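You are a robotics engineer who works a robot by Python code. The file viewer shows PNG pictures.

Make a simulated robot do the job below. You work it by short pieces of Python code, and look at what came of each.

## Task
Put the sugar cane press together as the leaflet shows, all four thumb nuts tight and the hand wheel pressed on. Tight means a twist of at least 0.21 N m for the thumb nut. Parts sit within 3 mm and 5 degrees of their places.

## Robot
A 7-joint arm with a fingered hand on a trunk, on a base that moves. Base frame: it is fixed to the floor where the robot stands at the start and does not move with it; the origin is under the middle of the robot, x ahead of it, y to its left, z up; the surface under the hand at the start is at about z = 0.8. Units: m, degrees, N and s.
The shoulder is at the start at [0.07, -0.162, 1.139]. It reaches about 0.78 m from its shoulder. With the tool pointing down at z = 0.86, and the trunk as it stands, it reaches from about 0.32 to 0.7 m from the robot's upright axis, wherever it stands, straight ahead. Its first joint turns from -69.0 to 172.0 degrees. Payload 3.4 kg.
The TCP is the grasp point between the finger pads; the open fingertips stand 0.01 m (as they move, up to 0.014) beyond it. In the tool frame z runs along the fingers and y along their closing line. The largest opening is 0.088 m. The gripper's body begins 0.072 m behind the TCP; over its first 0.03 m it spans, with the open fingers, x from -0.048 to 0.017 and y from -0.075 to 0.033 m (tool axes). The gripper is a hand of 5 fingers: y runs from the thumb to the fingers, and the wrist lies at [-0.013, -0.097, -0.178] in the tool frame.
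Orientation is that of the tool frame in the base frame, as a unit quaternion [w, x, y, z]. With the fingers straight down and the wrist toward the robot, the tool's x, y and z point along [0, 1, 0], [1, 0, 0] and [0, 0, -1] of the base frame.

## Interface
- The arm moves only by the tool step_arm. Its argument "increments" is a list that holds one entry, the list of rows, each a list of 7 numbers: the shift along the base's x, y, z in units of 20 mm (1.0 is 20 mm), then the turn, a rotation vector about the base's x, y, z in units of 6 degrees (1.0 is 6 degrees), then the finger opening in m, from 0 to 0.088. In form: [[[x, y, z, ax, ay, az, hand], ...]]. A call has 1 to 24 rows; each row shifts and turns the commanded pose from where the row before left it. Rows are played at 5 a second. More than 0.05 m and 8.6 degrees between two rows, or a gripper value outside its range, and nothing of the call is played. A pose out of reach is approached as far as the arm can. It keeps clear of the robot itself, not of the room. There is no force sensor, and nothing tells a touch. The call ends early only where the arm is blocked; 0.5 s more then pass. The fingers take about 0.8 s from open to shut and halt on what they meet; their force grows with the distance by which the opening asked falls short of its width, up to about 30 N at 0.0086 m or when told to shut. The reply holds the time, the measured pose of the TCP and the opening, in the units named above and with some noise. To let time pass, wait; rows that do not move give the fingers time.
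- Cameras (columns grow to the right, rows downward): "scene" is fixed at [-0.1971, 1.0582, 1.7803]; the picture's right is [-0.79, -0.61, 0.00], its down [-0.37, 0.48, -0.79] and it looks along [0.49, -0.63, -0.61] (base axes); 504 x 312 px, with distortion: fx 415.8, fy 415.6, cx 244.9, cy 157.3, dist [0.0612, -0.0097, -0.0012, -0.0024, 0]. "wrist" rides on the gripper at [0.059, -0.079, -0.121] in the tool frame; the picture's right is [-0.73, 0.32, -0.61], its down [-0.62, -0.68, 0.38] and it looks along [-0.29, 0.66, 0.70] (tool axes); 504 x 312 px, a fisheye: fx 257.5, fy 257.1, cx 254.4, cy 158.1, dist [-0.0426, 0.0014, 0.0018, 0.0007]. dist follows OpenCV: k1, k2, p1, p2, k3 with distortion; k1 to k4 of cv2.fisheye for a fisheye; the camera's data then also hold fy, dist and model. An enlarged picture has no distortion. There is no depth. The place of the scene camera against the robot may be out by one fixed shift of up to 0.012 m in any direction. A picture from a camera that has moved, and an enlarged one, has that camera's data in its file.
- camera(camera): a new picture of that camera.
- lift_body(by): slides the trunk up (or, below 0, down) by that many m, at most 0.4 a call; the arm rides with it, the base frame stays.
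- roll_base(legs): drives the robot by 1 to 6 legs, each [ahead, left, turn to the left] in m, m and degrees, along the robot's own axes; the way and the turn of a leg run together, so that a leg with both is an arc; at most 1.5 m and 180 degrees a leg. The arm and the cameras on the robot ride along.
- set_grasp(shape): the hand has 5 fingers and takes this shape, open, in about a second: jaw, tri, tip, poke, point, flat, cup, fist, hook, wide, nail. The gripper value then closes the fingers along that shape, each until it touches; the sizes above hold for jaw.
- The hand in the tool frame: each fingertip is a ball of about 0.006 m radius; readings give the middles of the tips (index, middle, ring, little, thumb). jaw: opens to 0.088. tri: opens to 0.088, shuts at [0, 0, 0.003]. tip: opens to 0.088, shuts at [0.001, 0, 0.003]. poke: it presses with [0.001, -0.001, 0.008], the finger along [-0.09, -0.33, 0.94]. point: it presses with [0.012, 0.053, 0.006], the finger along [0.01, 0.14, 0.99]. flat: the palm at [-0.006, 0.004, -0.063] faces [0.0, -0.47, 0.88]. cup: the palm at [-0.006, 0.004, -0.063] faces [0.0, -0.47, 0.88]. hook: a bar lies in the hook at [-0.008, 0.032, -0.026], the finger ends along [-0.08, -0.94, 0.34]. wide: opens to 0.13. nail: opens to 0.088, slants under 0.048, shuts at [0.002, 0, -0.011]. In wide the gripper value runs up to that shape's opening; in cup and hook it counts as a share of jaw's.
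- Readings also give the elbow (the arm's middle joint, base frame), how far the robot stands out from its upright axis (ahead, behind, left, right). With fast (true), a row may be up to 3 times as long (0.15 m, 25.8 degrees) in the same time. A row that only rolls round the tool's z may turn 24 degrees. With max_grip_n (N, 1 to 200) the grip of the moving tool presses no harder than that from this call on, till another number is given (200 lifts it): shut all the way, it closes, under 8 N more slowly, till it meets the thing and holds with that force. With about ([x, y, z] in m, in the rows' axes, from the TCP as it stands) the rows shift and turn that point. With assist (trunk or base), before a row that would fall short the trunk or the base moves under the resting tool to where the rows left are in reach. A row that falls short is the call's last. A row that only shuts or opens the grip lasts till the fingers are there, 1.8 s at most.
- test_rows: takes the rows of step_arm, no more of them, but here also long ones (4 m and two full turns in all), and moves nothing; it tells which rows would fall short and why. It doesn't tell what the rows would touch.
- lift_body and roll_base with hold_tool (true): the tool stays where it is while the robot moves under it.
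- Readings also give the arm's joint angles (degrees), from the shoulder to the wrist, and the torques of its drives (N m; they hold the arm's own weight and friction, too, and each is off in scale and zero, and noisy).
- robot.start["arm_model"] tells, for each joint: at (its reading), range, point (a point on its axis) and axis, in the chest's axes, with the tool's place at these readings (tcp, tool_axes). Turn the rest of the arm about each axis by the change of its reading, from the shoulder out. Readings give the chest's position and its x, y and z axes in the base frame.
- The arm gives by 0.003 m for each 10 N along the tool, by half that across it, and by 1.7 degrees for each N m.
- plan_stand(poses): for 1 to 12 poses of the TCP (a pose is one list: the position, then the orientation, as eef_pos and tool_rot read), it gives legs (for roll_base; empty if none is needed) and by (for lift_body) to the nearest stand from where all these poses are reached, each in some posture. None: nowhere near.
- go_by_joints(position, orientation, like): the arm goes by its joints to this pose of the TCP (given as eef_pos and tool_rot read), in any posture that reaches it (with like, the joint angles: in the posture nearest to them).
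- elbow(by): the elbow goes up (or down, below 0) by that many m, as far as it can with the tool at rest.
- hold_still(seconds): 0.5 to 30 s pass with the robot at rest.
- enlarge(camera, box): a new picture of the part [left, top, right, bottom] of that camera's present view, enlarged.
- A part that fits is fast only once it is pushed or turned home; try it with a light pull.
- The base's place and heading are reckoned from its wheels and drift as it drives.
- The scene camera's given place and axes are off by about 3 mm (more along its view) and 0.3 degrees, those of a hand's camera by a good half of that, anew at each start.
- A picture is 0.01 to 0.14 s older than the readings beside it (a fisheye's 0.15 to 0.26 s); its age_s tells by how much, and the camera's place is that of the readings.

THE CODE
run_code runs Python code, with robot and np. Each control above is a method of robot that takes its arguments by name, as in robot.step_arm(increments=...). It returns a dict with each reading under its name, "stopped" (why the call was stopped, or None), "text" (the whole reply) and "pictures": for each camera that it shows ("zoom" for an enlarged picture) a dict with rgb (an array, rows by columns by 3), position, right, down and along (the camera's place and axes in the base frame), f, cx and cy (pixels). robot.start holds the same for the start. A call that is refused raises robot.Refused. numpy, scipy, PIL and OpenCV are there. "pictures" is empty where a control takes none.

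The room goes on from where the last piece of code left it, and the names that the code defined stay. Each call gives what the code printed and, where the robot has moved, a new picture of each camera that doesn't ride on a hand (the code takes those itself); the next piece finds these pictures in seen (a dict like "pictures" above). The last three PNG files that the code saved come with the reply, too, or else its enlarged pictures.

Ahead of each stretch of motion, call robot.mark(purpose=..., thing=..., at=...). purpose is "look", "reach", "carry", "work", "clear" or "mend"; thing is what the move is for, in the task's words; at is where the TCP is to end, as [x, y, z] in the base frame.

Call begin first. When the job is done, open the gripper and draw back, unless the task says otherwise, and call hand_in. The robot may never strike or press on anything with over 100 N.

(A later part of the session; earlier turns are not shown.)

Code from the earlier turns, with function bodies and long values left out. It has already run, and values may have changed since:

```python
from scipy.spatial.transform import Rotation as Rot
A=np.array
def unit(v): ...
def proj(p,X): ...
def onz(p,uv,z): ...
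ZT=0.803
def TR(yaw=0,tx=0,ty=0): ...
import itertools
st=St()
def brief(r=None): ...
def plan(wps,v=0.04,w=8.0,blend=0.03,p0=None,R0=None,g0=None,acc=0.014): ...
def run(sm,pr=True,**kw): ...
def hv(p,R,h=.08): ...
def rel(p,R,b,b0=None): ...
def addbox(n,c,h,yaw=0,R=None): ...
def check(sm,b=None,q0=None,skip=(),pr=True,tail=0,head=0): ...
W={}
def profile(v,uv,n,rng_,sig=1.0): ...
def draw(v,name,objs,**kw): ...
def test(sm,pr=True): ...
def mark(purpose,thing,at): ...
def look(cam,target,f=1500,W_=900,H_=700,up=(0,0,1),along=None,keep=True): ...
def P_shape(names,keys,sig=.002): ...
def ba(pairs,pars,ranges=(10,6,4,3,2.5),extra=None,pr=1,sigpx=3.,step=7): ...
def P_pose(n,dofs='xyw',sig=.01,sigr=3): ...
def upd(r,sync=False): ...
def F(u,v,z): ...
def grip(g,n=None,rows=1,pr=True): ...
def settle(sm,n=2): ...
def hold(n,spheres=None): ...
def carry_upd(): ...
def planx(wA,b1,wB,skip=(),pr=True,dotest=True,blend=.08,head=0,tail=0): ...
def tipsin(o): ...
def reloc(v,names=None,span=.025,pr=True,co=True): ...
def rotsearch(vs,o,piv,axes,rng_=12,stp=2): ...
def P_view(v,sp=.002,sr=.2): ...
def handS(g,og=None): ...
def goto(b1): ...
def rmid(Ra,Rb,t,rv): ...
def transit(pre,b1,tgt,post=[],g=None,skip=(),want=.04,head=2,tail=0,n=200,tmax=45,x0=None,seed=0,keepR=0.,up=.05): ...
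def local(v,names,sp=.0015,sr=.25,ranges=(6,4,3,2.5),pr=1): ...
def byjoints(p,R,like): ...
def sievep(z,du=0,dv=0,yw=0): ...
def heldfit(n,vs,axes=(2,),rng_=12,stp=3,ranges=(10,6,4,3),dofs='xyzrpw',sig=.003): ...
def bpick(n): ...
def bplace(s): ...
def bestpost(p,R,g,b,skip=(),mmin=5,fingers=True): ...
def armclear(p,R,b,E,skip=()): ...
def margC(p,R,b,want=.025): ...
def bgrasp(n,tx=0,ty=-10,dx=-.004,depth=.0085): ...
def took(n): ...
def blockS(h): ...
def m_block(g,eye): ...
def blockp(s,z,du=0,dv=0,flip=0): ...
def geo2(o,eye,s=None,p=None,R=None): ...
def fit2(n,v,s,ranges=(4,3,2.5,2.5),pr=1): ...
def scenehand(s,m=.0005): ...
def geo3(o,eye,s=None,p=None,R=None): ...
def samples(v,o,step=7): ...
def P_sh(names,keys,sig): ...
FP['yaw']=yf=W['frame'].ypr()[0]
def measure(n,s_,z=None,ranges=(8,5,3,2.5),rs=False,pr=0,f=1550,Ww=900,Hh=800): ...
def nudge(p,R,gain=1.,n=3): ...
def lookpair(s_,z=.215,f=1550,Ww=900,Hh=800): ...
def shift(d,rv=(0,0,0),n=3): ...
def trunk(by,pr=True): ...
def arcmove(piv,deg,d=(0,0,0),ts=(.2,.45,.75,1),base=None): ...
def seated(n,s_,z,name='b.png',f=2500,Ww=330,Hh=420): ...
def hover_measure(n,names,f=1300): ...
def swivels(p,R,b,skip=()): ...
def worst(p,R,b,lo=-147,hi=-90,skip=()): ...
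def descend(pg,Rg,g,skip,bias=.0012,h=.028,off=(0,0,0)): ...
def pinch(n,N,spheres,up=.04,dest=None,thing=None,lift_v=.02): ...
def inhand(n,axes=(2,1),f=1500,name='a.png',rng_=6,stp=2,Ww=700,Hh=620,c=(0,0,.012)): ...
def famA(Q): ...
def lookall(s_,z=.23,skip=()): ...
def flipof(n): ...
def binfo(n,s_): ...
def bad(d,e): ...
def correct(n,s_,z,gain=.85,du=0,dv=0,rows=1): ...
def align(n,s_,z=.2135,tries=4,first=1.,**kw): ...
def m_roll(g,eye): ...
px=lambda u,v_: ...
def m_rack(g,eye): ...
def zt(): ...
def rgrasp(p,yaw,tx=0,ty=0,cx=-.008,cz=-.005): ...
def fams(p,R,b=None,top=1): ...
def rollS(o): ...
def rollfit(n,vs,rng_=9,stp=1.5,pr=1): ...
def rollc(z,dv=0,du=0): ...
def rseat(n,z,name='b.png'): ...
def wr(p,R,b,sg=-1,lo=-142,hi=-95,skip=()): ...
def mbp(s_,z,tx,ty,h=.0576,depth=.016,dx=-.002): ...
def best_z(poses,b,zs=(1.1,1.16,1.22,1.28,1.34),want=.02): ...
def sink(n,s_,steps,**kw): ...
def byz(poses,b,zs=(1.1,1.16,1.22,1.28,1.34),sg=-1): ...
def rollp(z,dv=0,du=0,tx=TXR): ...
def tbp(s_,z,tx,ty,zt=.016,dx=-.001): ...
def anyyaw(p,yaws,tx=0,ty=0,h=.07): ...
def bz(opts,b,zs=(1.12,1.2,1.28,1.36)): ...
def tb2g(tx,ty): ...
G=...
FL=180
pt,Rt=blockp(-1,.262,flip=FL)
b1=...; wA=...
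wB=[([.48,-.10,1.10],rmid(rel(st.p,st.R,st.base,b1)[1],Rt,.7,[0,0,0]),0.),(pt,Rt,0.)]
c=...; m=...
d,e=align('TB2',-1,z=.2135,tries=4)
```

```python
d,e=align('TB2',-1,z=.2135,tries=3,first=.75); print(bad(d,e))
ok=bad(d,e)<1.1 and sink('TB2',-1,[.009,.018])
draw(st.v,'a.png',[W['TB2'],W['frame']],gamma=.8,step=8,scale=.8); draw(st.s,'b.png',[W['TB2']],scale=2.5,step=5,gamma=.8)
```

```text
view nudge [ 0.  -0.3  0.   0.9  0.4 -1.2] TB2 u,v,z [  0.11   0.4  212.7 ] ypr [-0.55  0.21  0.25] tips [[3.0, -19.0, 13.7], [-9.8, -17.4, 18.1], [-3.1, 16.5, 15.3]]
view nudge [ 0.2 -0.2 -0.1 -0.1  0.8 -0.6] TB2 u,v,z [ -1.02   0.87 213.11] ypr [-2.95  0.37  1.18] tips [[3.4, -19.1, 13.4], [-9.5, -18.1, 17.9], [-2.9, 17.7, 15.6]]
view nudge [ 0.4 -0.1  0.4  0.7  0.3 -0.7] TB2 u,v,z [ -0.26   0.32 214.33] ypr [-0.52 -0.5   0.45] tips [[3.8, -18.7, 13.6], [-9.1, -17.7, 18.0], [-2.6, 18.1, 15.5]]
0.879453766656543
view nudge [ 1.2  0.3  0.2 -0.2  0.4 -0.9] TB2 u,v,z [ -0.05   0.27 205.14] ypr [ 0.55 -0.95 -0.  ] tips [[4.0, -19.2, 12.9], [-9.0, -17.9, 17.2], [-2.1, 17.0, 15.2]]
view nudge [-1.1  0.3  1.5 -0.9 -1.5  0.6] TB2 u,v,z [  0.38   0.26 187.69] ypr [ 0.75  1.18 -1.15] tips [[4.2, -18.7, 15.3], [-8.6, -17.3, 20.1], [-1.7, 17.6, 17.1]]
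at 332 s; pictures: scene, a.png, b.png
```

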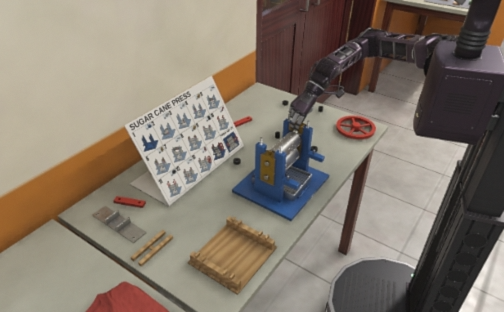

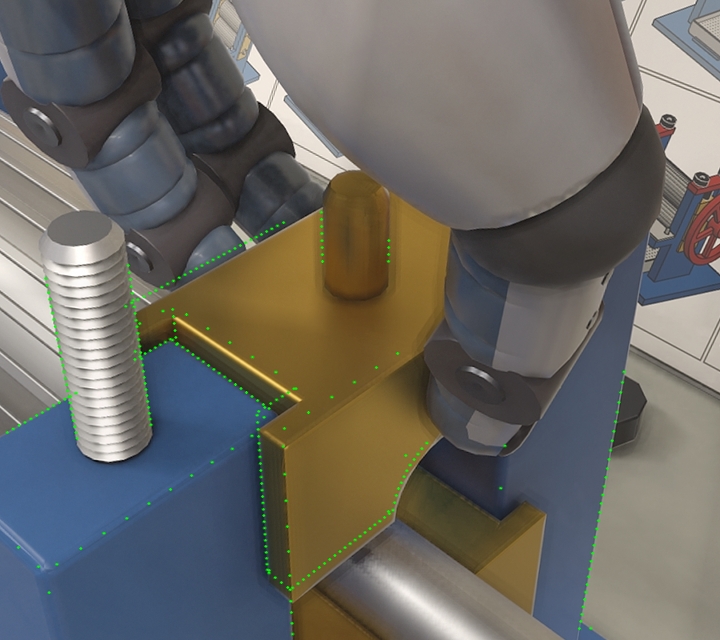

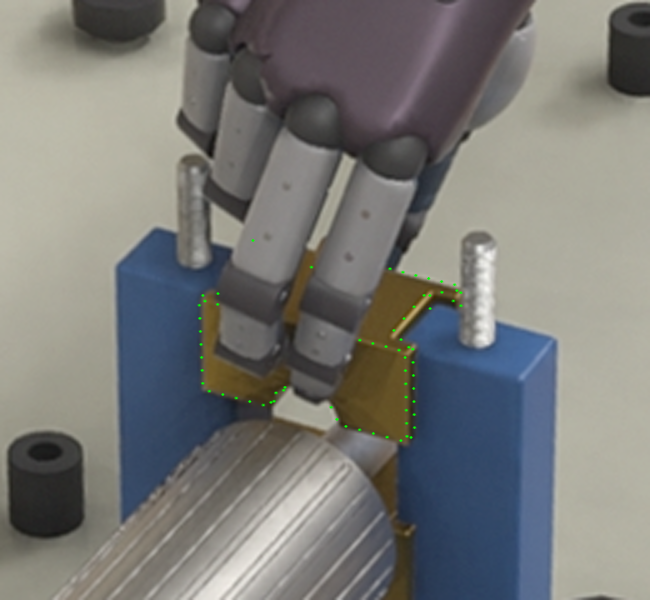

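```python
mark('clear','top block',st.mp+[0,0,.08])
grip(.044,rows=2,pr=False); st.hn=None; st.held=np.zeros((0,4))
s=seated('TB2',-1,.1625); brief(); addbox('TB2',F(0,-.085,.175),[.026,.015,.0125],yf)
v=look('wrist',F(0,-.085,.195),f=1550,W_=900,H_=800); local(v,['frame'],pr=1,ranges=(40,30,20,12,6,4,3)); o=W['TB2']
ba([(v,o),(s,o),(s,o)],P_pose('TB2','xyz',.001,1)+P_shape(['TB2'],['pr']),ranges=(6,4,3,2.5),step=4,pr=2); binfo('TB2',-1); draw(v,'a.png',[W['TB2'],W['frame']],gamma=.8,step=8,scale=1)
```

```text
t 333.3 p [0.3889 0.0193 1.0094] dp [-0.5  1.5  3.6] dr [ 0.6 -0.1  0.1] w 0.0441 q [ 70  49 -83 118  63 -49  -6] el [ 0.34 -0.34  1.19] base [-0.068 -0.092 19.722  1.263] 
ba n 180 median |r| 0.38 px inl 0.89
nudge [-1.1  0.2  1.9 -2.3 -1.3  0.4]
ba n 436 median |r| 0.46 px inl 0.81
TB2.x 386.38±0.09, TB2.y 17.19±0.10, TB2.z 964.38±0.14, TB2:pr 3.89±0.08
TB2 u,v,z [ -0.55  -0.48 163.09] ypr [0. 0. 0.] tips [[3.8, -29.9, 41.7], [-10.0, -30.6, 45.6], [-5.3, 26.8, 42.0]]
at 333 s; pictures: scene, b.png, a.png
```

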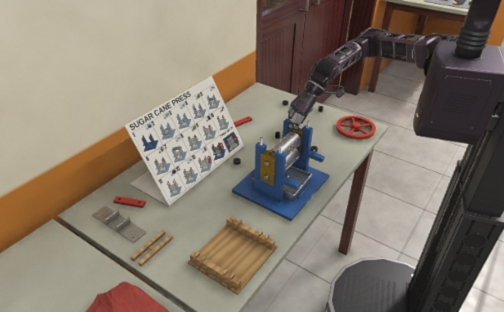

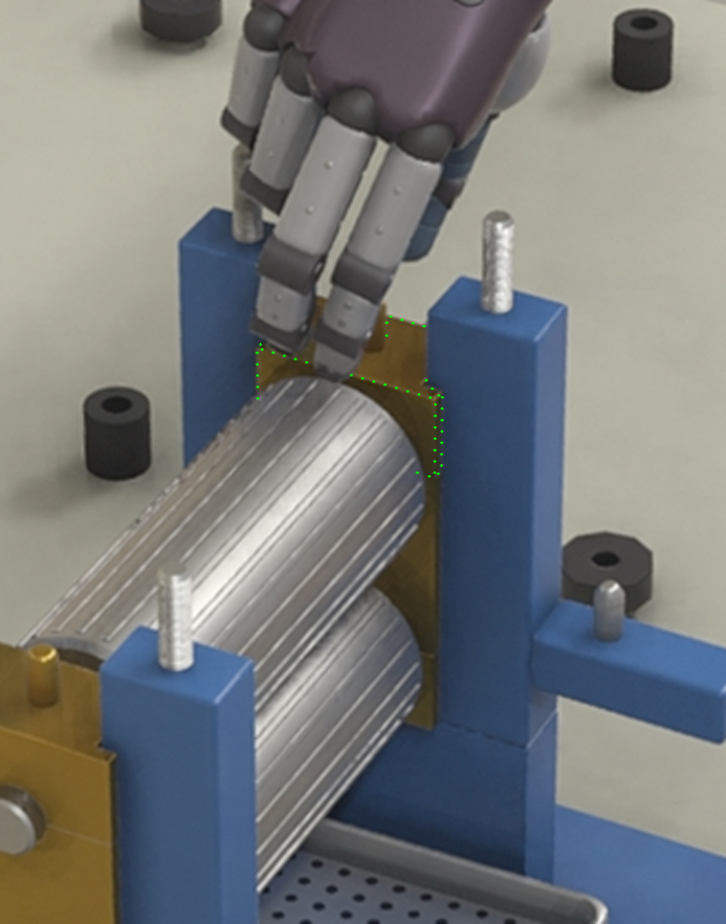

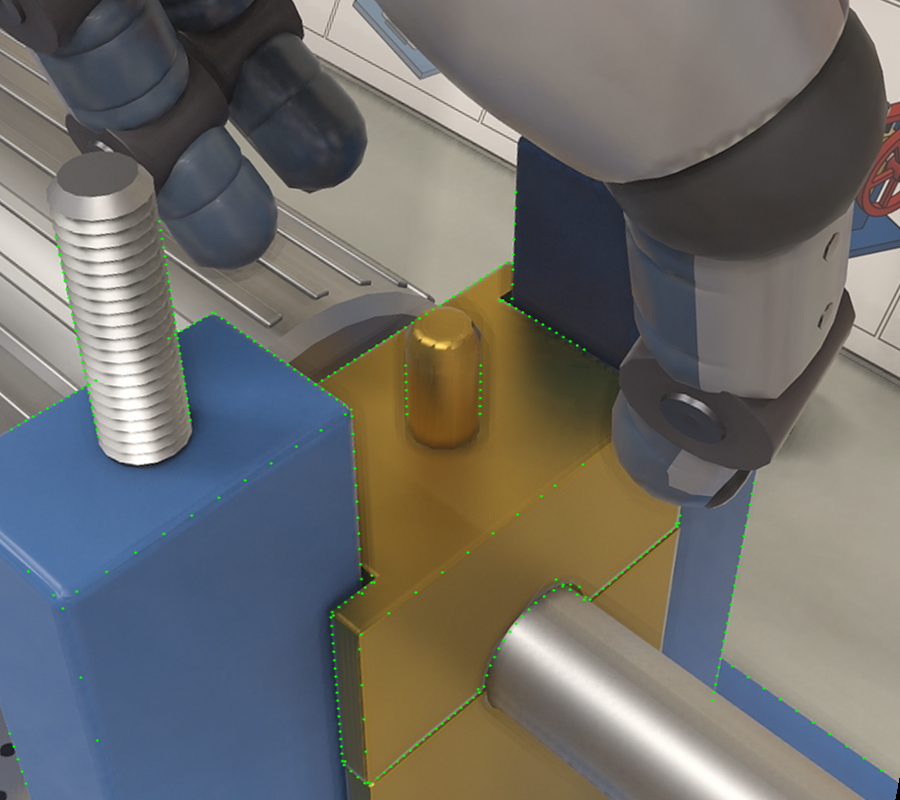

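```python
def bufg(n,yaw,tx=0,ty=-10,z=.0135):
    R=TR(yaw,tx,ty); return W[n].p+[0,0,z]-R@[0,0,.003],R
for n in('buf1','buf2'):
    print(n,[(y,min(max(wr(p,R,st.base,-1)[0],wr(p,R,st.base,1)[0]) for p,R in hv(*bufg(n,y),.07))) for y in(-30,-10,10,30,50,70,90)])
pg,Rg=bufg('buf1',65); ph=pg+[0,0,.07]
sm=plan([(st.p+[0,0,.06],None,.044),([.46,-.07,1.07],rmid(st.R,Rg,.4,[0,0,0]),.04),(ph,Rg,.036)],blend=.06,v=.045)
al=sm+plan([(pg,Rg,.036)],p0=ph,R0=Rg,g0=.036); m,c=check(al,head=2,skip=('buf1','table')); test(al)
```

```text
buf1 [(-30, 15), (-10, 19), (10, 29), (30, 41), (50, 37), (70, 24), (90, 7)]
buf2 [(-30, 27), (-10, 36), (10, 40), (30, 30), (50, 15), (70, -1), (90, -1)]
rows 17 margin 27.1 end q [ 47  41 -65  59  85 -33 -46] clear [(0.023, 'studRB', 4, 3), (0.026, 'studRB', 9, 2), (0.039, 'nutB', 21, 16)]
test(17 rows): every row is in reach
at 333 s; pictures: scene
```

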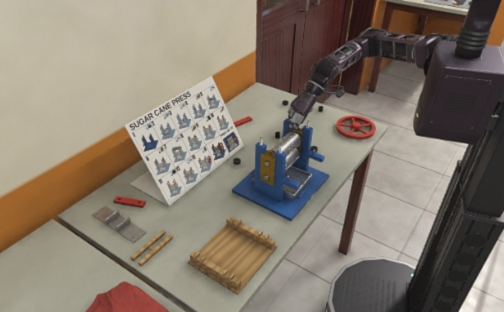

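```python
pg,Rg=bufg('buf1',58); ph=pg+[0,0,.06]
sm=plan([(st.p+[0,0,.065],None,.044),([.46,-.07,1.075],rmid(st.R,Rg,.4,[0,0,0]),.04),(ph,Rg,.036)],blend=.05,v=.045)
al=sm+plan([(pg,Rg,.036)],p0=ph,R0=Rg,g0=.036); m,c=check(al,head=2,skip=('buf1','table')); assert test(al)
mark('reach','rubber buffer',pg); run(settle(sm,3)); o=W['buf1']
v=look('wrist',o.p+[-.02,0,0.01],f=900,W_=1000,H_=800); reloc(v,['buf1','nutB','nutD','frame','BAR2'],span=.006); s=look('scene',o.p+[0,0,.01],f=2500,W_=200,H_=200); scenehand(s)
ba([(v,o),(s,o),(s,o)],P_pose('buf1','xy',.002,1.5)+P_shape(['buf1','buf2'],['r','h','hr'],.001),ranges=(5,4,3,2.5),step=4,pr=2); print(o)
draw(v,'a.png',[W[k] for k in('buf1','nutB','nutD','frame','BAR2')],step=7,gamma=.7); draw(s,'b.png',[o],scale=3,step=4,gamma=.7)
```

```text
rows 16 margin 26.6 end q [ 46  42 -66  62  73 -31 -29] clear [(0.028, 'studRB', 4, 3), (0.029, 'studRB', 9, 2), (0.035, 'nutB', 21, 15)]
test(16 rows): every row is in reach
t 336.4 p [ 0.5603 -0.1306  0.8789] dp [-0.5  1.4  1.2] dr [ 0.2 -0.1  0.3] w 0.0365 q [ 60  51 -82  76  73 -32 -13] el [ 0.32 -0.36  1.15] base [-0.068 -0.092 19.722  1.26 ] 
ba n 156 median |r| 0.48 px inl 0.91
reloc shift mm [-0.2 -0.3  0. ] deg -0.03
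ba n 217 median |r| 0.31 px inl 0.98
buf1.x 560.96±0.21, buf1.y -132.38±0.09, buf1:r 10.49±0.09, buf1:h 21.20±0.31, buf1:hr 4.88±0.15
p=[ 0.561  -0.1324  0.8013] ypr=[0. 0. 0.]
at 336 s; pictures: scene, a.png, b.png
```

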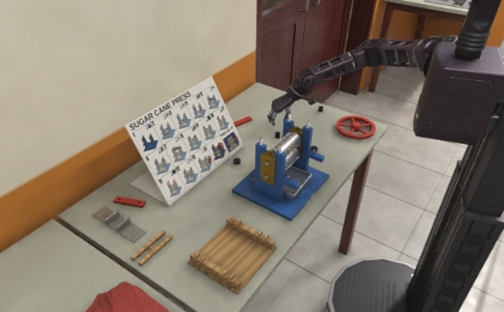

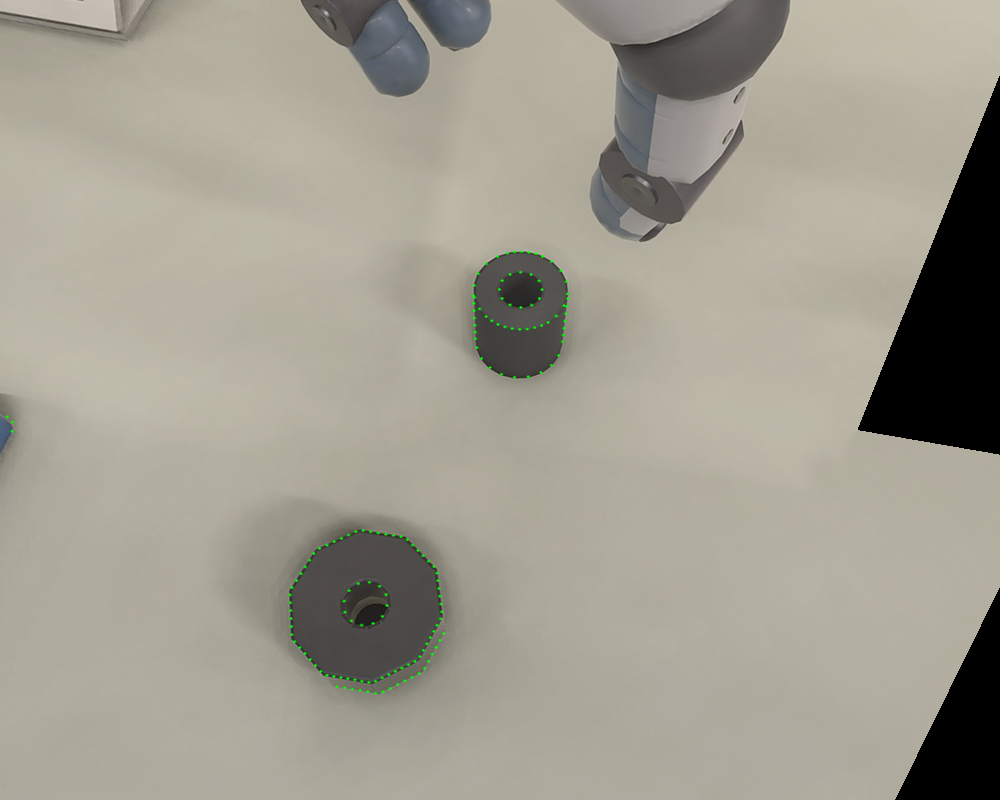

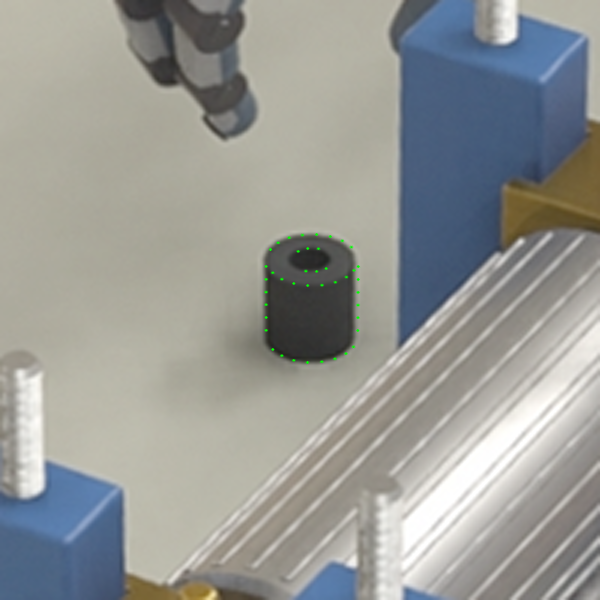

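```python
pg,Rg=bufg('buf1',58); descend(pg,Rg,.036,('buf1','table'))
bufS=[[0,0,.0105,.0125]]
pinch('buf1',10,bufS,up=.03,dest=F(0,.085,.2015),thing='rubber buffer')
upd(robot.hold_still(seconds=.5)); carry_upd()
def cylfit(n,f=1800,Ww=700,Hh=640,scene=True):
    o=W[n]; v=look('wrist',o.p+o.R@[0,0,.01],f=f,W_=Ww,H_=Hh); s=look('scene',o.p+[0,0,.01],f=2500,W_=200,H_=200); scenehand(s); v['hand']=None
    rotsearch([v],o,st.mp,[o.R[:,0],o.R[:,1]],9,3)
    ba([(v,o)]+[(s,o)]*(2*scene),P_pose(n,'xyzrp',.002,4),ranges=(20,12,8,5,3,2.5),step=5); hold(n); print(o,'w',st.r['gripper_width'],tipsin(o)[[0,1,4]].tolist()); st.v,st.s=v,s
cylfit('buf1'); draw(st.v,'a.png',[o],gamma=.6,step=8); draw(st.s,'b.png',[o],scale=3,step=4,gamma=.7)
```

```text
rows 5 margin 34.2 end q [ 40  39 -52  63  66 -38 -32] clear [(0.035, 'nutB', 21, 4), (0.038, 'nutB', 21, 3), (0.041, 'nutB', 20, 2)]
test(5 rows): every row is in reach
at grasp: err mm [-1.3  0.7  1.2] q [ 54.  45. -82.  65.  78. -25. -22.] el [ 0.3  -0.34  1.12]
in hand [ 1.0353  0.0877 17.879 ] [-174.9   -8.7  147.8]
w 0.0123 [[-4.6, 11.2, 13.1], [10.9, 5.9, 15.8], [-10.2, -11.3, 16.1]]
turned (np.float64(-6.0), np.float64(-9.0))
ba n 195 median |r| 1.11 px inl 0.68
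in hand [-2.7783 -0.6258 16.2582] [179.3   0.4 148.2]
p=[ 0.5648 -0.1343  0.8333] ypr=[ 0.46 -8.97 -5.82] w 0.012 [[-3.9, 13.2, 13.8], [10.4, 7.0, 12.9], [-10.5, -11.2, 14.9]]
at 341 s; pictures: scene, a.png, b.png
```

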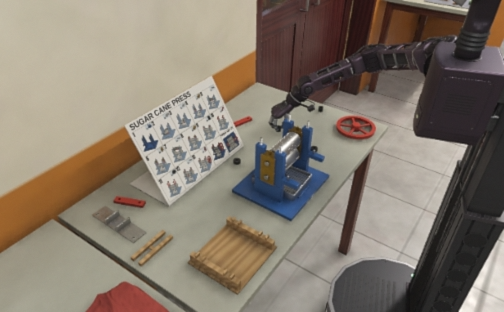

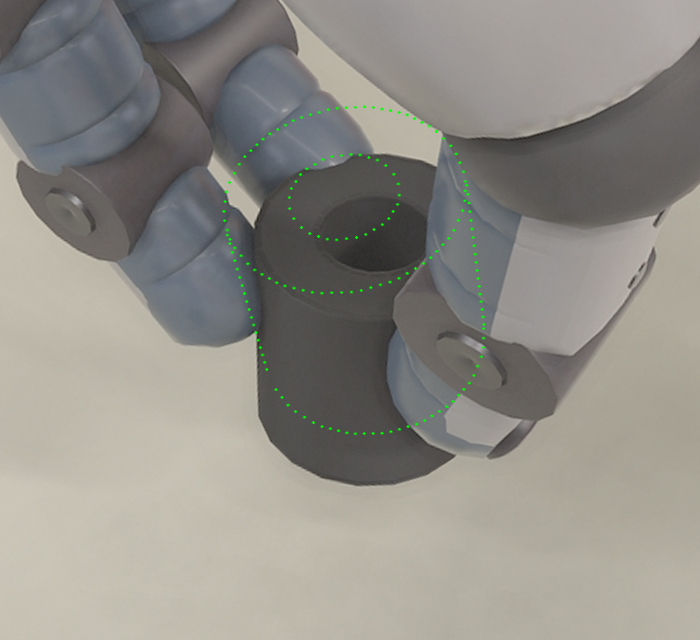

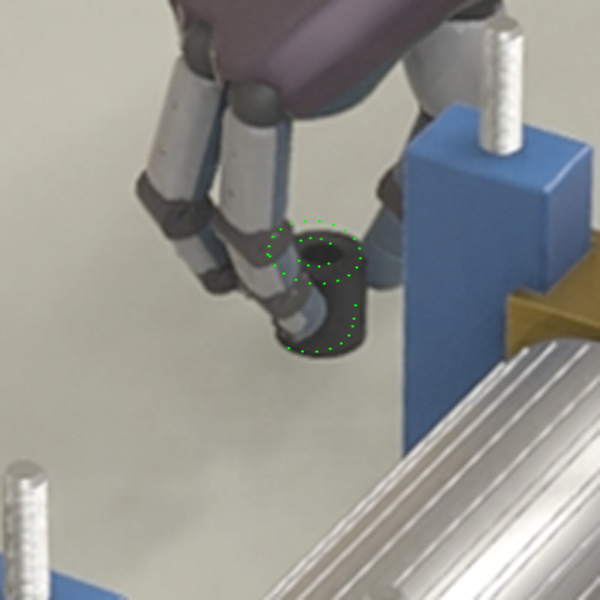

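```python
def tipmask(v,m=.001):
    "mask of the hand with the tips where the readings put them"
    g=st.r['gripper_width']; Sx=handS(g)[:36].copy(); T=A(st.r['fingertips'])
    for i,(a,b_) in enumerate(((0,5),(5,10))):
        d=T[i]-Sx[b_-1,:3]; Sx[a:b_,:3]+=d*np.linspace(0,1,5)[:,None]
    d=T[4]-Sx[20,:3]; Sx[20:23,:3]+=d*A([1,.7,.3])[:,None]
    v['hand']=np.c_[st.mp+Sx[:,:3]@st.mR.T,Sx[:,3]+m]
def edgescore(vs,o,step=6):
    sc=0
    for w in vs:
        idx,ts,uv,n=samples(w,o,step if w['f']<2400 else 3)
        if len(idx): sc+=np.minimum(profile(w,uv,n,3 if w['f']<2400 else 1)[1].max(1),5).mean()
    return sc
def shiftsearch(vs,o,r=.004,stp=.001,depth=(0,)):
    p0=o.p.copy(); best=(-1,); v=vs[0]
    for a,b_,c in itertools.product(np.arange(-r,r+1e-6,stp),np.arange(-r,r+1e-6,stp),depth):
        o.p=p0+a*v['right']+b_*v['down']+c*v['along']; sc=edgescore(vs,o)
        if sc>best[0]: best=(sc,o.p.copy(),(a,b_,c))
    o.p=best[1]; print('shifted',np.round(A(best[2])*1000,1),round(best[0],2))
v,s=st.v,st.s; tipmask(v); o.R=np.eye(3); o.p=st.mp+st.mR@A([1.0353,.0877,17.879])/1000
shiftsearch([v,s],o); ba([(v,o),(s,o),(s,o)],P_pose('buf1','xyzrp',.002,4),ranges=(12,8,5,3,2.5),step=5); hold('buf1'); print(o,tipsin(o)[[0,1,4]].tolist())
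draw(v,'a.png',[o],gamma=.6,step=8); draw(s,'b.png',[o],scale=3,step=4,gamma=.7)
```

```text
shifted [3. 2. 0.] 8.73
ba n 253 median |r| 0.68 px inl 0.86
in hand [ 1.5071 -3.8145 18.2078] [-173.9   -9.1  147.8]
p=[ 0.5598 -0.1349  0.8306] ypr=[0.   0.54 0.96] [[-1.0, 15.3, 14.1], [13.2, 9.3, 16.2], [-8.0, -8.8, 16.9]]
at 341 s; pictures: a.png, b.png
```

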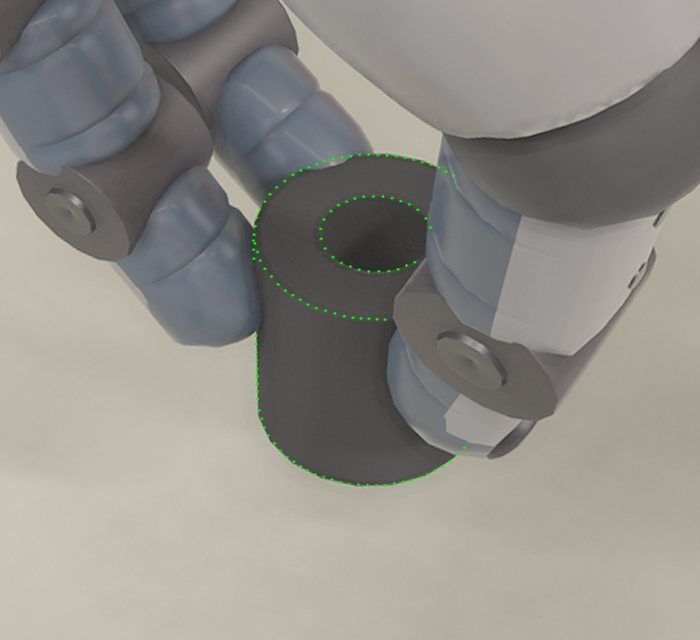

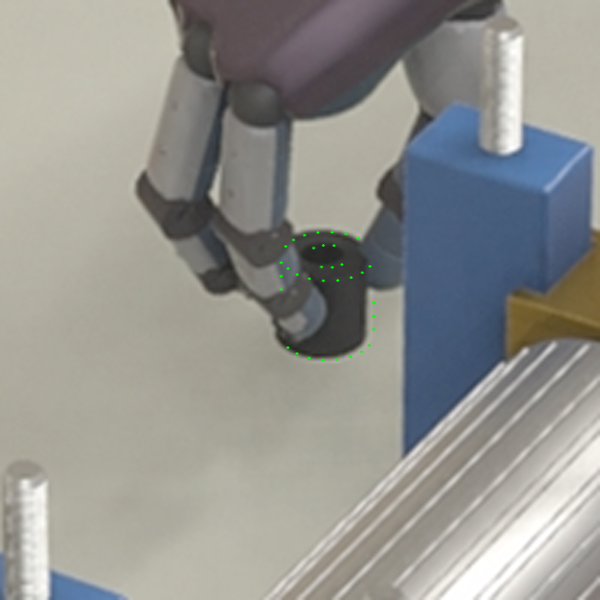

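```python
def upright(p,yaw):
    "tool pose that stands the held round part upright at p, the tool's closing line at this yaw"
    a=st.hR[:,2]; R=TR(yaw,0,0); b=R@a; ax=np.cross(b,[0,0,1.]); R=Rot.from_rotvec(unit(ax)*np.arcsin(min(1,np.linalg.norm(ax)))).as_matrix()@R
    return A(p)-R@st.hp,R
def pmeasure(n,c,ref=('frame',),f=1550,search=True,Ww=900,Hh=800,names=None,dofs='xyzrp'):
    o=W[n]; carry_upd(); v=look('wrist',c,f=f,W_=Ww,H_=Hh); s=look('scene',c,f=2500,W_=260,H_=240); scenehand(s); tipmask(v)
    local(v,list(ref),pr=0,ranges=(40,28,16,10,6,4,3)); ba([(s,W['frame'])],P_view(s,.0005,.03),ranges=(3,2.5),pr=0); print('view nudge',(v['nudge']*1000).round(1),end=' ')
    if search: shiftsearch([v,s],o,r=.003,stp=.001,depth=(-.0015,0,.0015))
    ba([(v,o),(s,o),(s,o),(s,o)],P_pose(n,dofs,.002,3),ranges=(8,5,3,2.5),step=5,pr=0)
    st.hp=(o.p-st.mp)@st.mR; st.hR=st.mR.T@o.R; st.held=np.c_[st.hp+st.hs[:,:3]@st.hR.T,st.hs[:,3]]; st.v,st.s=v,s
def pinfo(n,t):
    o=W[n]; Rf=W['frame'].R; d=(o.p-A(t))@Rf*1000; d[2]=(o.p[2]-ZT)*1000; a=np.degrees(o.R[:,2]@Rf)[:2]; print(n,'du,dv,z',d.round(2),'lean',a.round(1),'w',st.r['gripper_width']); return d,a
pt,Rt=upright(F(0,.0851,.222),yf+90)
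sm=plan([(st.p+[0,0,.06],None,0.),([.48,.02,1.095],rmid(st.R,Rt,.6,[0,0,0]),0.),(pt+[0,0,.05],Rt,0.),(pt,Rt,0.,.02)],v=.042,blend=.05,acc=.011)
m,c=check(sm,head=1,tail=3); print(A([p for p,_,_ in sm]).round(3)[::2].tolist())
if test(sm) and c>.012:
    run(settle(sm,3)); pmeasure('buf1',F(0,.085,.215)); tb=W['TB1']
    ba([(st.v,tb),(st.s,tb),(st.s,tb)],P_pose('TB1','xyz',.001,1),ranges=(6,4,3,2.5),step=4); binfo('TB1',1); pinfo('buf1',tb.p)
    draw(st.v,'a.png',[o,tb,W['frame']],gamma=.7,step=8); draw(st.s,'b.png',[o,tb],scale=2.5,step=5,gamma=.8)
```

```text
rows 18 margin 37.1 end q [  92   15 -101   91   77  -43    7] clear [(0.035, 'studLB', 39, 14), (0.04, 'studLB', 39, 13), (0.049, 'studLB', 39, 12)]
[[0.561, -0.132, 0.858], [0.558, -0.128, 0.906], [0.535, -0.085, 0.967], [0.509, -0.036, 1.027], [0.482, 0.015, 1.081], [0.444, 0.081, 1.094], [0.402, 0.15, 1.092], [0.379, 0.189, 1.082], [0.378, 0.192, 1.049]]
test(18 rows): every row is in reach
t 345.3 p [0.3783 0.1931 1.0429] dp [0.7 1.5 1.5] dr [ 0.1  0.  -0.1] w 0.0111 q [ 81  15 -84  91  69 -57   2] el [ 0.36 -0.17  1.21] base [-0.068 -0.091 19.691  1.258] 
view nudge [-0.2 -1.1  0.2  0.5  1.4 -0.1] shifted [-1. -1.  0.] 9.54
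ba n 490 median |r| 0.53 px inl 0.91
TB1 u,v,z [ -0.18   0.4  162.83] ypr [0. 0. 0.] tips [[-8.0, 13.6, 74.7], [5.7, 14.9, 76.6], [-1.1, -9.8, 76.9]]
buf1 du,dv,z [  1.55   2.15 223.56] lean [-1.2  1.1] w 0.0111
at 345 s; pictures: scene, a.png, b.png
```

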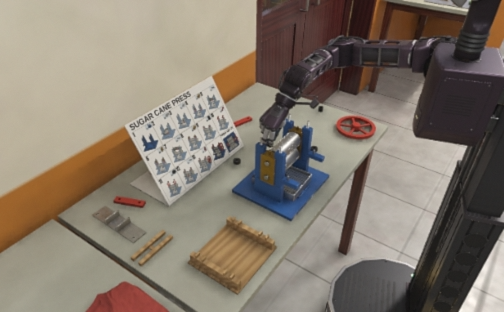

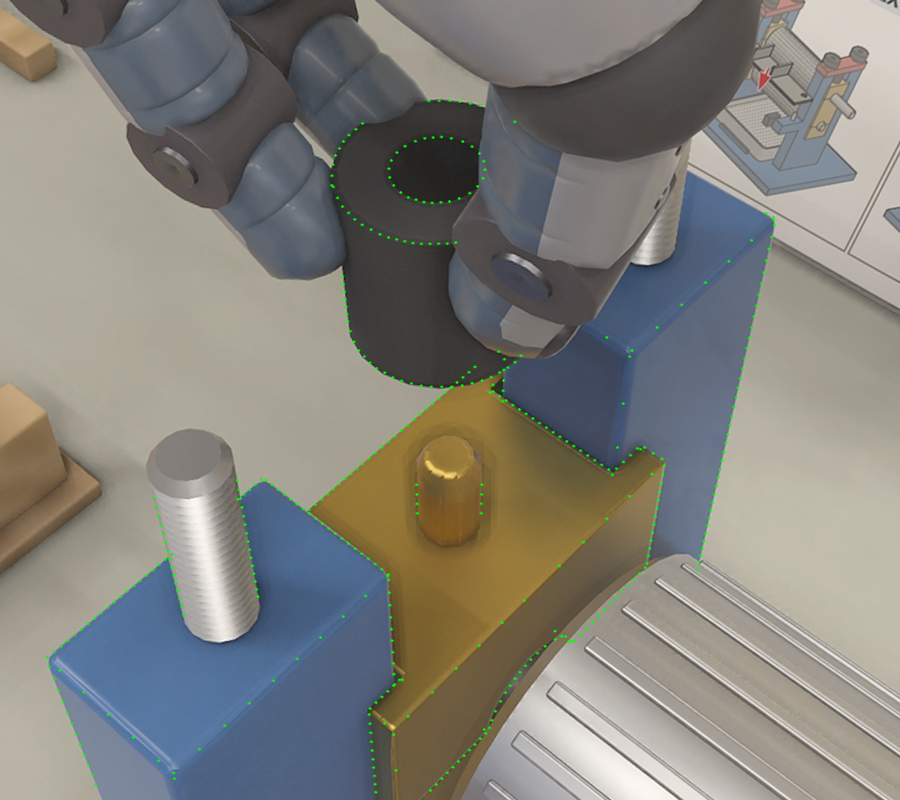

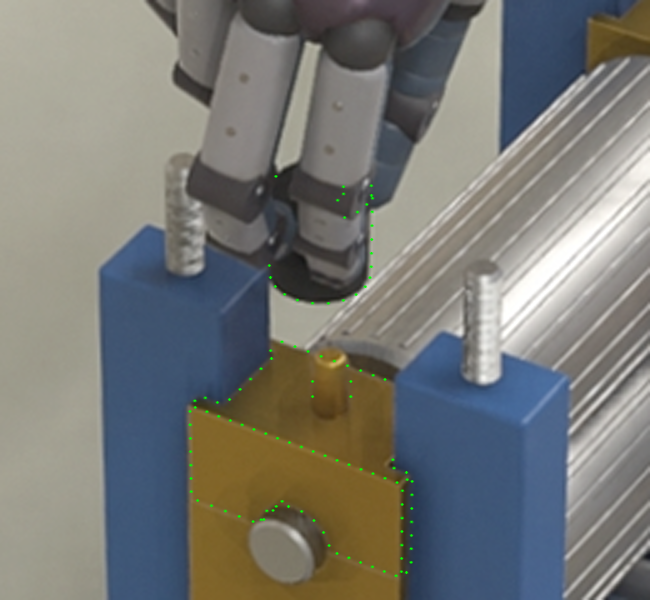

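```python
def pmove(n,t,z,gain=1.,rot=.8,rows=3,v=.012):
    "bring the held round part's foot over t, to height z, and upright"
    o=W[n]; M=Rot.from_rotvec(np.cross(o.R[:,2],[0,0,1.])*rot).as_matrix(); tg=A([t[0],t[1],ZT+z]); d=(tg-o.p)*[gain,gain,1]
    dp=o.p+d+M@(st.mp-o.p)-st.mp; p1=st.p+dp; R1=M@st.R
    if np.linalg.norm(dp)>.008: sm=plan([(st.p+dp*[1,1,.35],R1,st.g),(p1,R1,st.g,.008)],blend=.006,w=4,v=v)
    else: sm=[(p1,R1,st.g)]
    run(settle(sm,rows),pr=False)
pmove('buf1',tb.p,.2055); pmeasure('buf1',F(0,.085,.205),search=False); d,a=pinfo('buf1',tb.p)
draw(st.v,'a.png',[o,tb,W['frame']],gamma=.7,step=8,scale=.85); draw(st.s,'b.png',[o,tb],scale=2.5,step=5,gamma=.8)
```

```text
view nudge [ 0.  -2.1  0.9  0.6  1.3  0. ] buf1 du,dv,z [ -0.33   0.63 204.56] lean [ 0.8 -1.1] w 0.0111
at 347 s; pictures: scene, a.png, b.png
```

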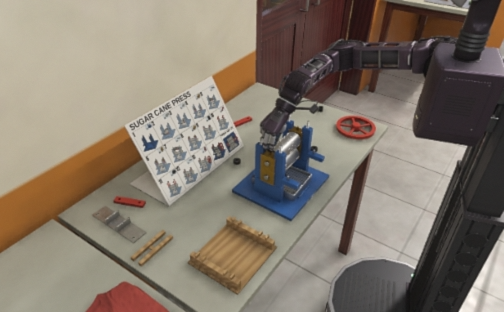

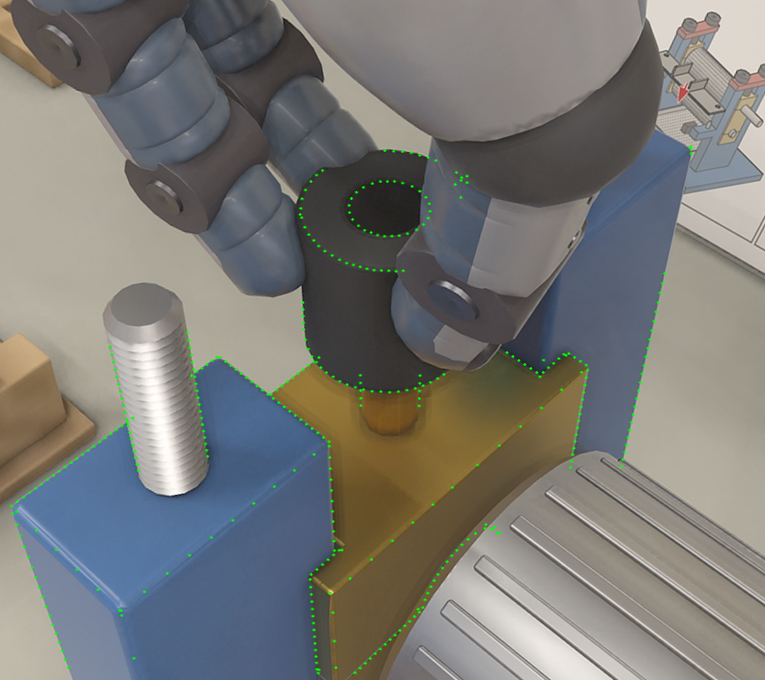

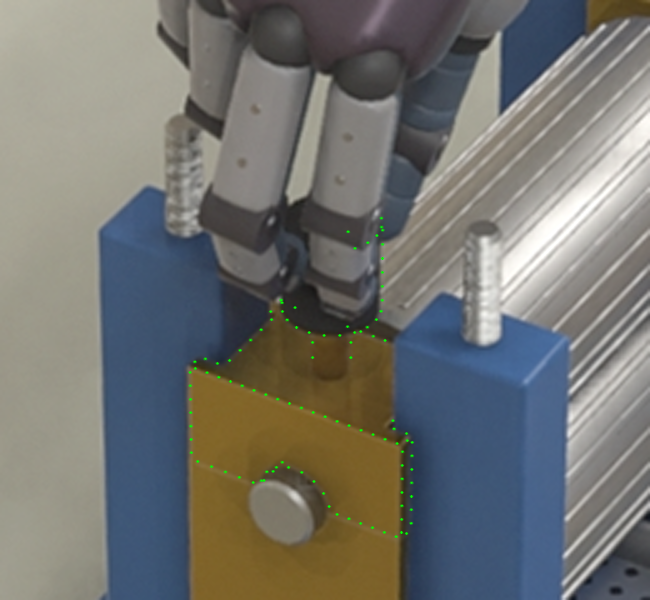

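```python
trunk(-.015,pr=False); upd(robot.hold_still(seconds=.5)); pmeasure('buf1',F(0,.085,.2),search=True); d,a=pinfo('buf1',tb.p)
draw(st.v,'a.png',[o,tb,W['frame']],gamma=.7,step=8,scale=.85); draw(st.s,'b.png',[o,tb],scale=2.5,step=5,gamma=.8)
```

```text
view nudge [-1.3 -0.   0.5 -1.4  0.5  0. ] shifted [2.  2.  1.5] 9.63
buf1 du,dv,z [ -0.07   0.25 189.48] lean [-0.6  0.4] w 0.0111
at 348 s; pictures: scene, a.png, b.png
```

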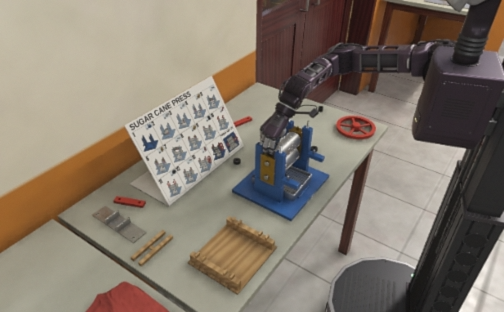

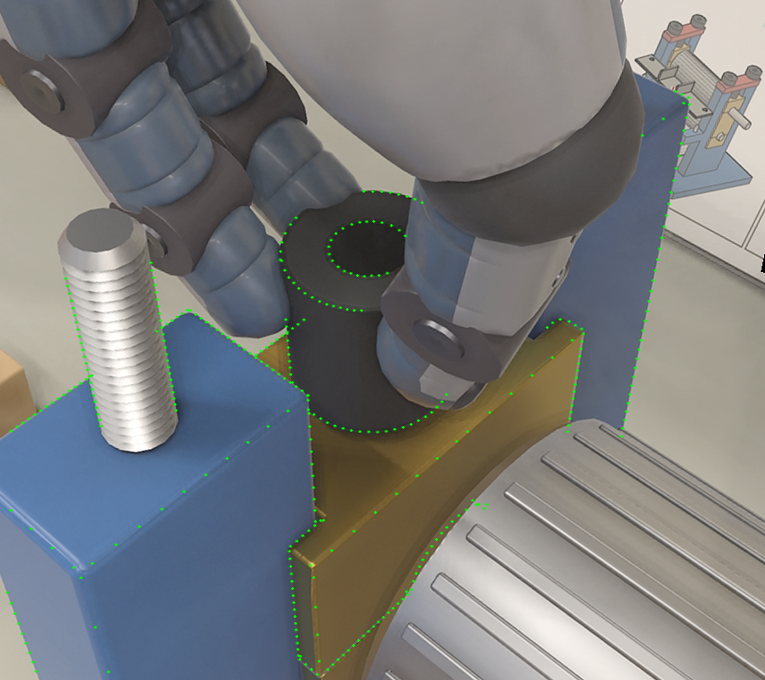

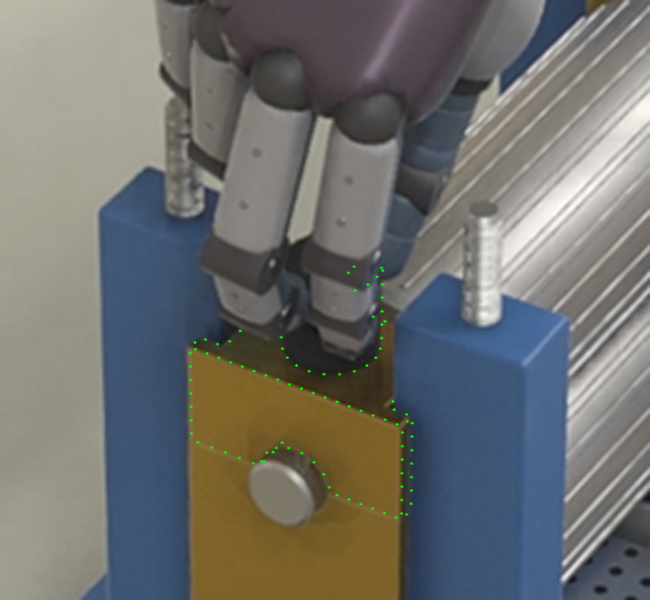

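```python
mark('clear','rubber buffer',st.mp+[0,0,.07])
grip(.036,rows=1,pr=False); st.hn=None; st.held=np.zeros((0,4)); o.p=tb.p+[0,0,.025]; o.R=np.eye(3); addbox('buf1',o.p+[0,0,.0105],[.0105,.0105,.0105],yf)
pg,Rg=bufg('buf2',22); ph=pg+[0,0,.06]
sm=plan([(st.p+[0,0,.075],None,.036),([.46,-.10,1.09],rmid(st.R,Rg,.45,[0,0,0]),.036),(ph,Rg,.036)],blend=.06,v=.047)
al=sm+plan([(pg,Rg,.036)],p0=ph,R0=Rg,g0=.036); m,c=check(al,head=2,skip=('buf2','table')); assert test(al) and c>.015
mark('reach','rubber buffer',pg); run(settle(sm,3)); o=W['buf2']
v=look('wrist',o.p+[-.02,0,0.01],f=900,W_=1000,H_=800); s=look('scene',o.p+[0,0,.01],f=2500,W_=200,H_=200); scenehand(s)
p0=o.p.copy(); shiftsearch([v],o,.005); o.p=onz(v,proj(v,o.p)[0],ZT); ba([(v,o)],P_pose('buf2','xy',.002,1.5),ranges=(6,4,3,2.5),step=4); print(o,(o.p-p0)*1000)
draw(v,'a.png',[o],step=7,gamma=.7,scale=.7); s=look('scene',F(0,.0,.2),f=2500,W_=440,H_=400); draw(s,'b.png',[W['buf1']],scale=2,step=4,gamma=.7)
```

```text
rows 24 margin 26.1 end q [ 39  72 -78  68  78 -13  -1] clear [(0.035, 'studLF', 4, 2), (0.043, 'studLB', 9, 3), (0.045, 'studRB', 20, 5)]
test(24 rows): every row is in reach
t 355.1 p [ 0.5254 -0.4178  0.877 ] dp [ 0.2  2.8 -0.8] dr [ 0.1 -0.4  0.2] w 0.0367 q [ 50  80 -84  80  70 -18  10] el [ 0.23 -0.48  1.2 ] base [-0.069 -0.093 19.691  1.252] 
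shifted [-3.  1.  0.] 4.98
ba n 134 median |r| 0.31 px inl 0.84
p=[ 0.5254 -0.418   0.8013] ypr=[0. 0. 0.] [0.0147 3.1424 0.    ]
at 355 s; pictures: scene, a.png, b.png
```

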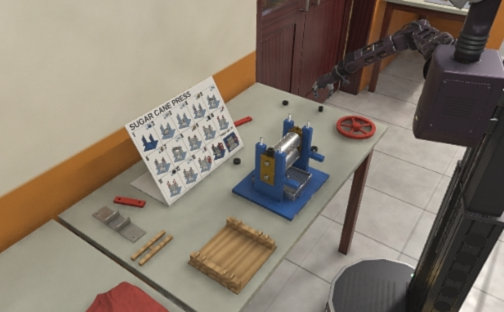

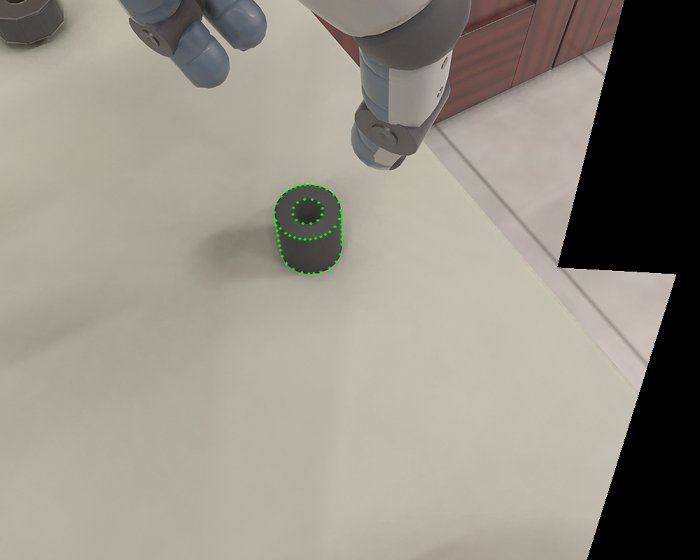

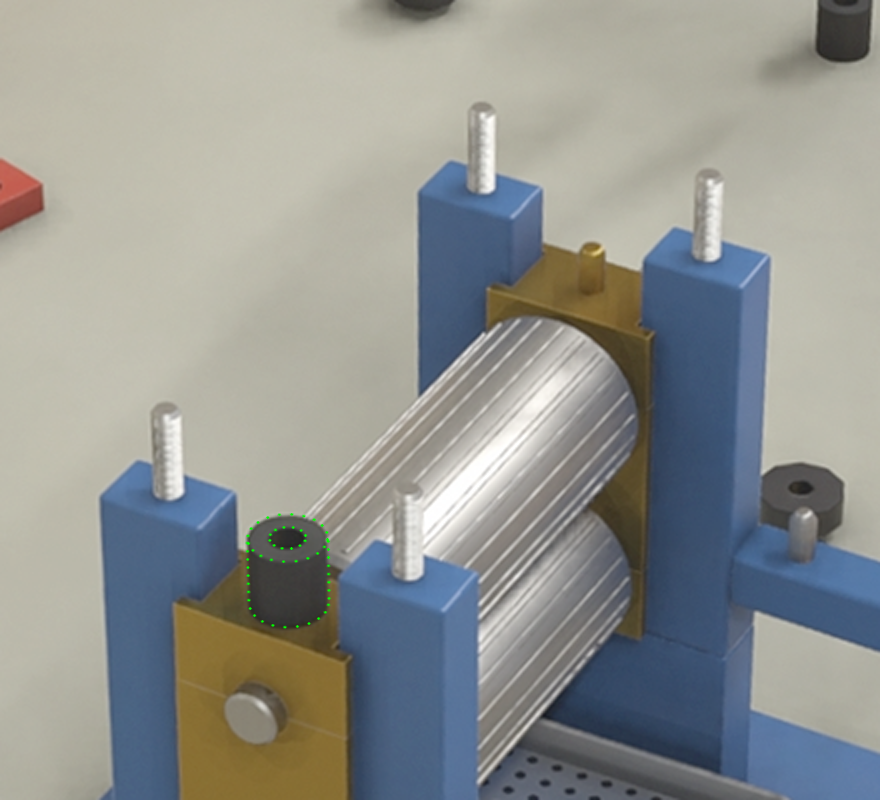

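```python
pg,Rg=bufg('buf2',22); descend(pg,Rg,.036,('buf2','table'))
pinch('buf2',10,bufS,up=.03,dest=F(0,-.085,.2015),thing='rubber buffer')
upd(robot.hold_still(seconds=.5)); carry_upd()
def cylfit(n,f=1800,Ww=700,Hh=640):
    o=W[n]; v=look('wrist',o.p+o.R@[0,0,.01],f=f,W_=Ww,H_=Hh); tipmask(v); shiftsearch([v],o)
    ba([(v,o)],P_pose(n,'xyzrp',.0015,3),ranges=(12,8,5,3,2.5),step=5); hold(n); print(o,'w',st.r['gripper_width'],tipsin(o)[[0,1,4]].tolist()); st.v=v
cylfit('buf2'); draw(st.v,'a.png',[o],gamma=.6,step=8,scale=.8)
```

```text
rows 5 margin 40.1 end q [  6  56 -11  68  62 -37 -20] clear [(0.08, 'wheel', 37, 4), (0.088, 'wheel', 37, 3), (0.096, 'wheel', 22, 2)]
test(5 rows): every row is in reach
at grasp: err mm [0.5 0.2 2.4] q [ 44.  73. -86.  70.  70. -11.  10.] el [ 0.23 -0.46  1.17]
in hand [ 2.6496 -0.8224 18.4844] [-170.7   -4.1  111.8]
w 0.0122 [[4.7, 9.2, 14.1], [14.3, -0.4, 17.7], [-15.6, -5.9, 15.0]]
shifted [ 4. -1.  0.] 4.32
ba n 163 median |r| 0.52 px inl 0.96
in hand [-0.1648 -3.4051 18.0131] [-168.6   -4.7  111.7]
p=[ 0.5224 -0.4204  0.8326] ypr=[0.08 0.56 2.12] w 0.012 [[5.8, 13.7, 13.5], [15.7, 1.7, 16.3], [-12.4, -1.4, 14.4]]
at 360 s; pictures: scene, a.png
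```

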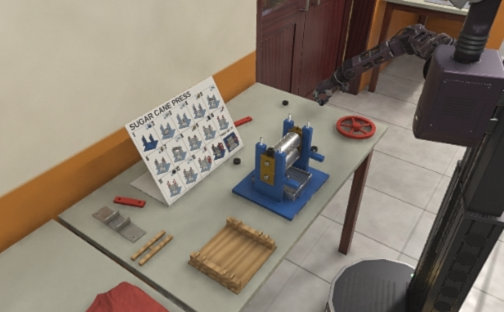

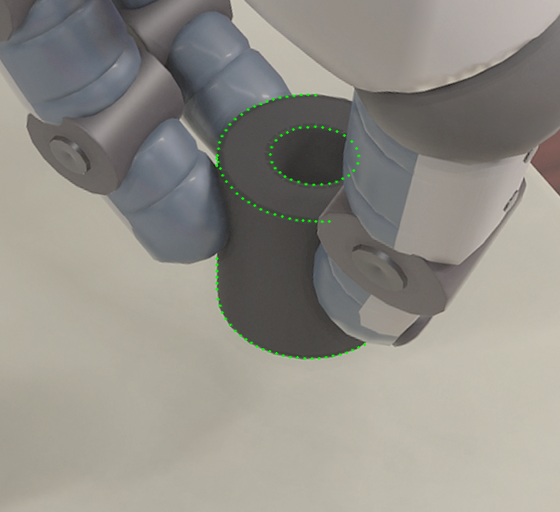

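```python
tb=W['TB2']; pt,Rt=upright([tb.p[0],tb.p[1],ZT+.220],yf+90)
sm=plan([(st.p+[0,0,.06],None,0.),([.44,-.16,1.085],rmid(st.R,Rt,.65,[0,0,0]),0.),(pt+[0,0,.05],Rt,0.),(pt,Rt,0.,.02)],v=.044,blend=.05,acc=.011)
m,c=check(sm,head=1,tail=3)
if test(sm) and c>.012:
    run(settle(sm,3)); pmeasure('buf2',F(0,-.085,.215))
    ba([(st.v,tb),(st.s,tb),(st.s,tb)],P_pose('TB2','xyz',.001,1),ranges=(6,4,3,2.5),step=4); binfo('TB2',-1); d,a=pinfo('buf2',tb.p)
    draw(st.v,'a.png',[o,tb,W['frame']],gamma=.7,step=8,scale=.8); draw(st.s,'b.png',[o,tb],scale=2.5,step=5,gamma=.8)
```

```text
rows 19 margin 16.4 end q [ 81  48 -86 119  72 -53  -2] clear [(0.034, 'studRB', 39, 15), (0.041, 'studRB', 39, 14), (0.052, 'studRB', 39, 13)]
test(19 rows): every row is in reach
t 364.3 p [0.3816 0.0208 1.0408] dp [-0.7  0.4  1.9] dr [ 0.3  0.1 -0. ] w 0.0115 q [ 71  46 -72 119  71 -62  -5] el [ 0.35 -0.33  1.17] base [-0.068 -0.092 19.691  1.245] 
view nudge [ 1.   0.   1.3 -0.3  0.6  0.4] shifted [-1.  -2.   1.5] 9.25
ba n 434 median |r| 0.73 px inl 0.90
TB2 u,v,z [ -0.29  -0.2  162.81] ypr [0. 0. 0.] tips [[11.2, -9.3, 72.4], [-3.5, -15.3, 75.5], [4.7, 11.1, 74.6]]
buf2 du,dv,z [  1.63   1.7  221.85] lean [-2.7  0.8] w 0.0115
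at 364 s; pictures: scene, a.png, b.png
```

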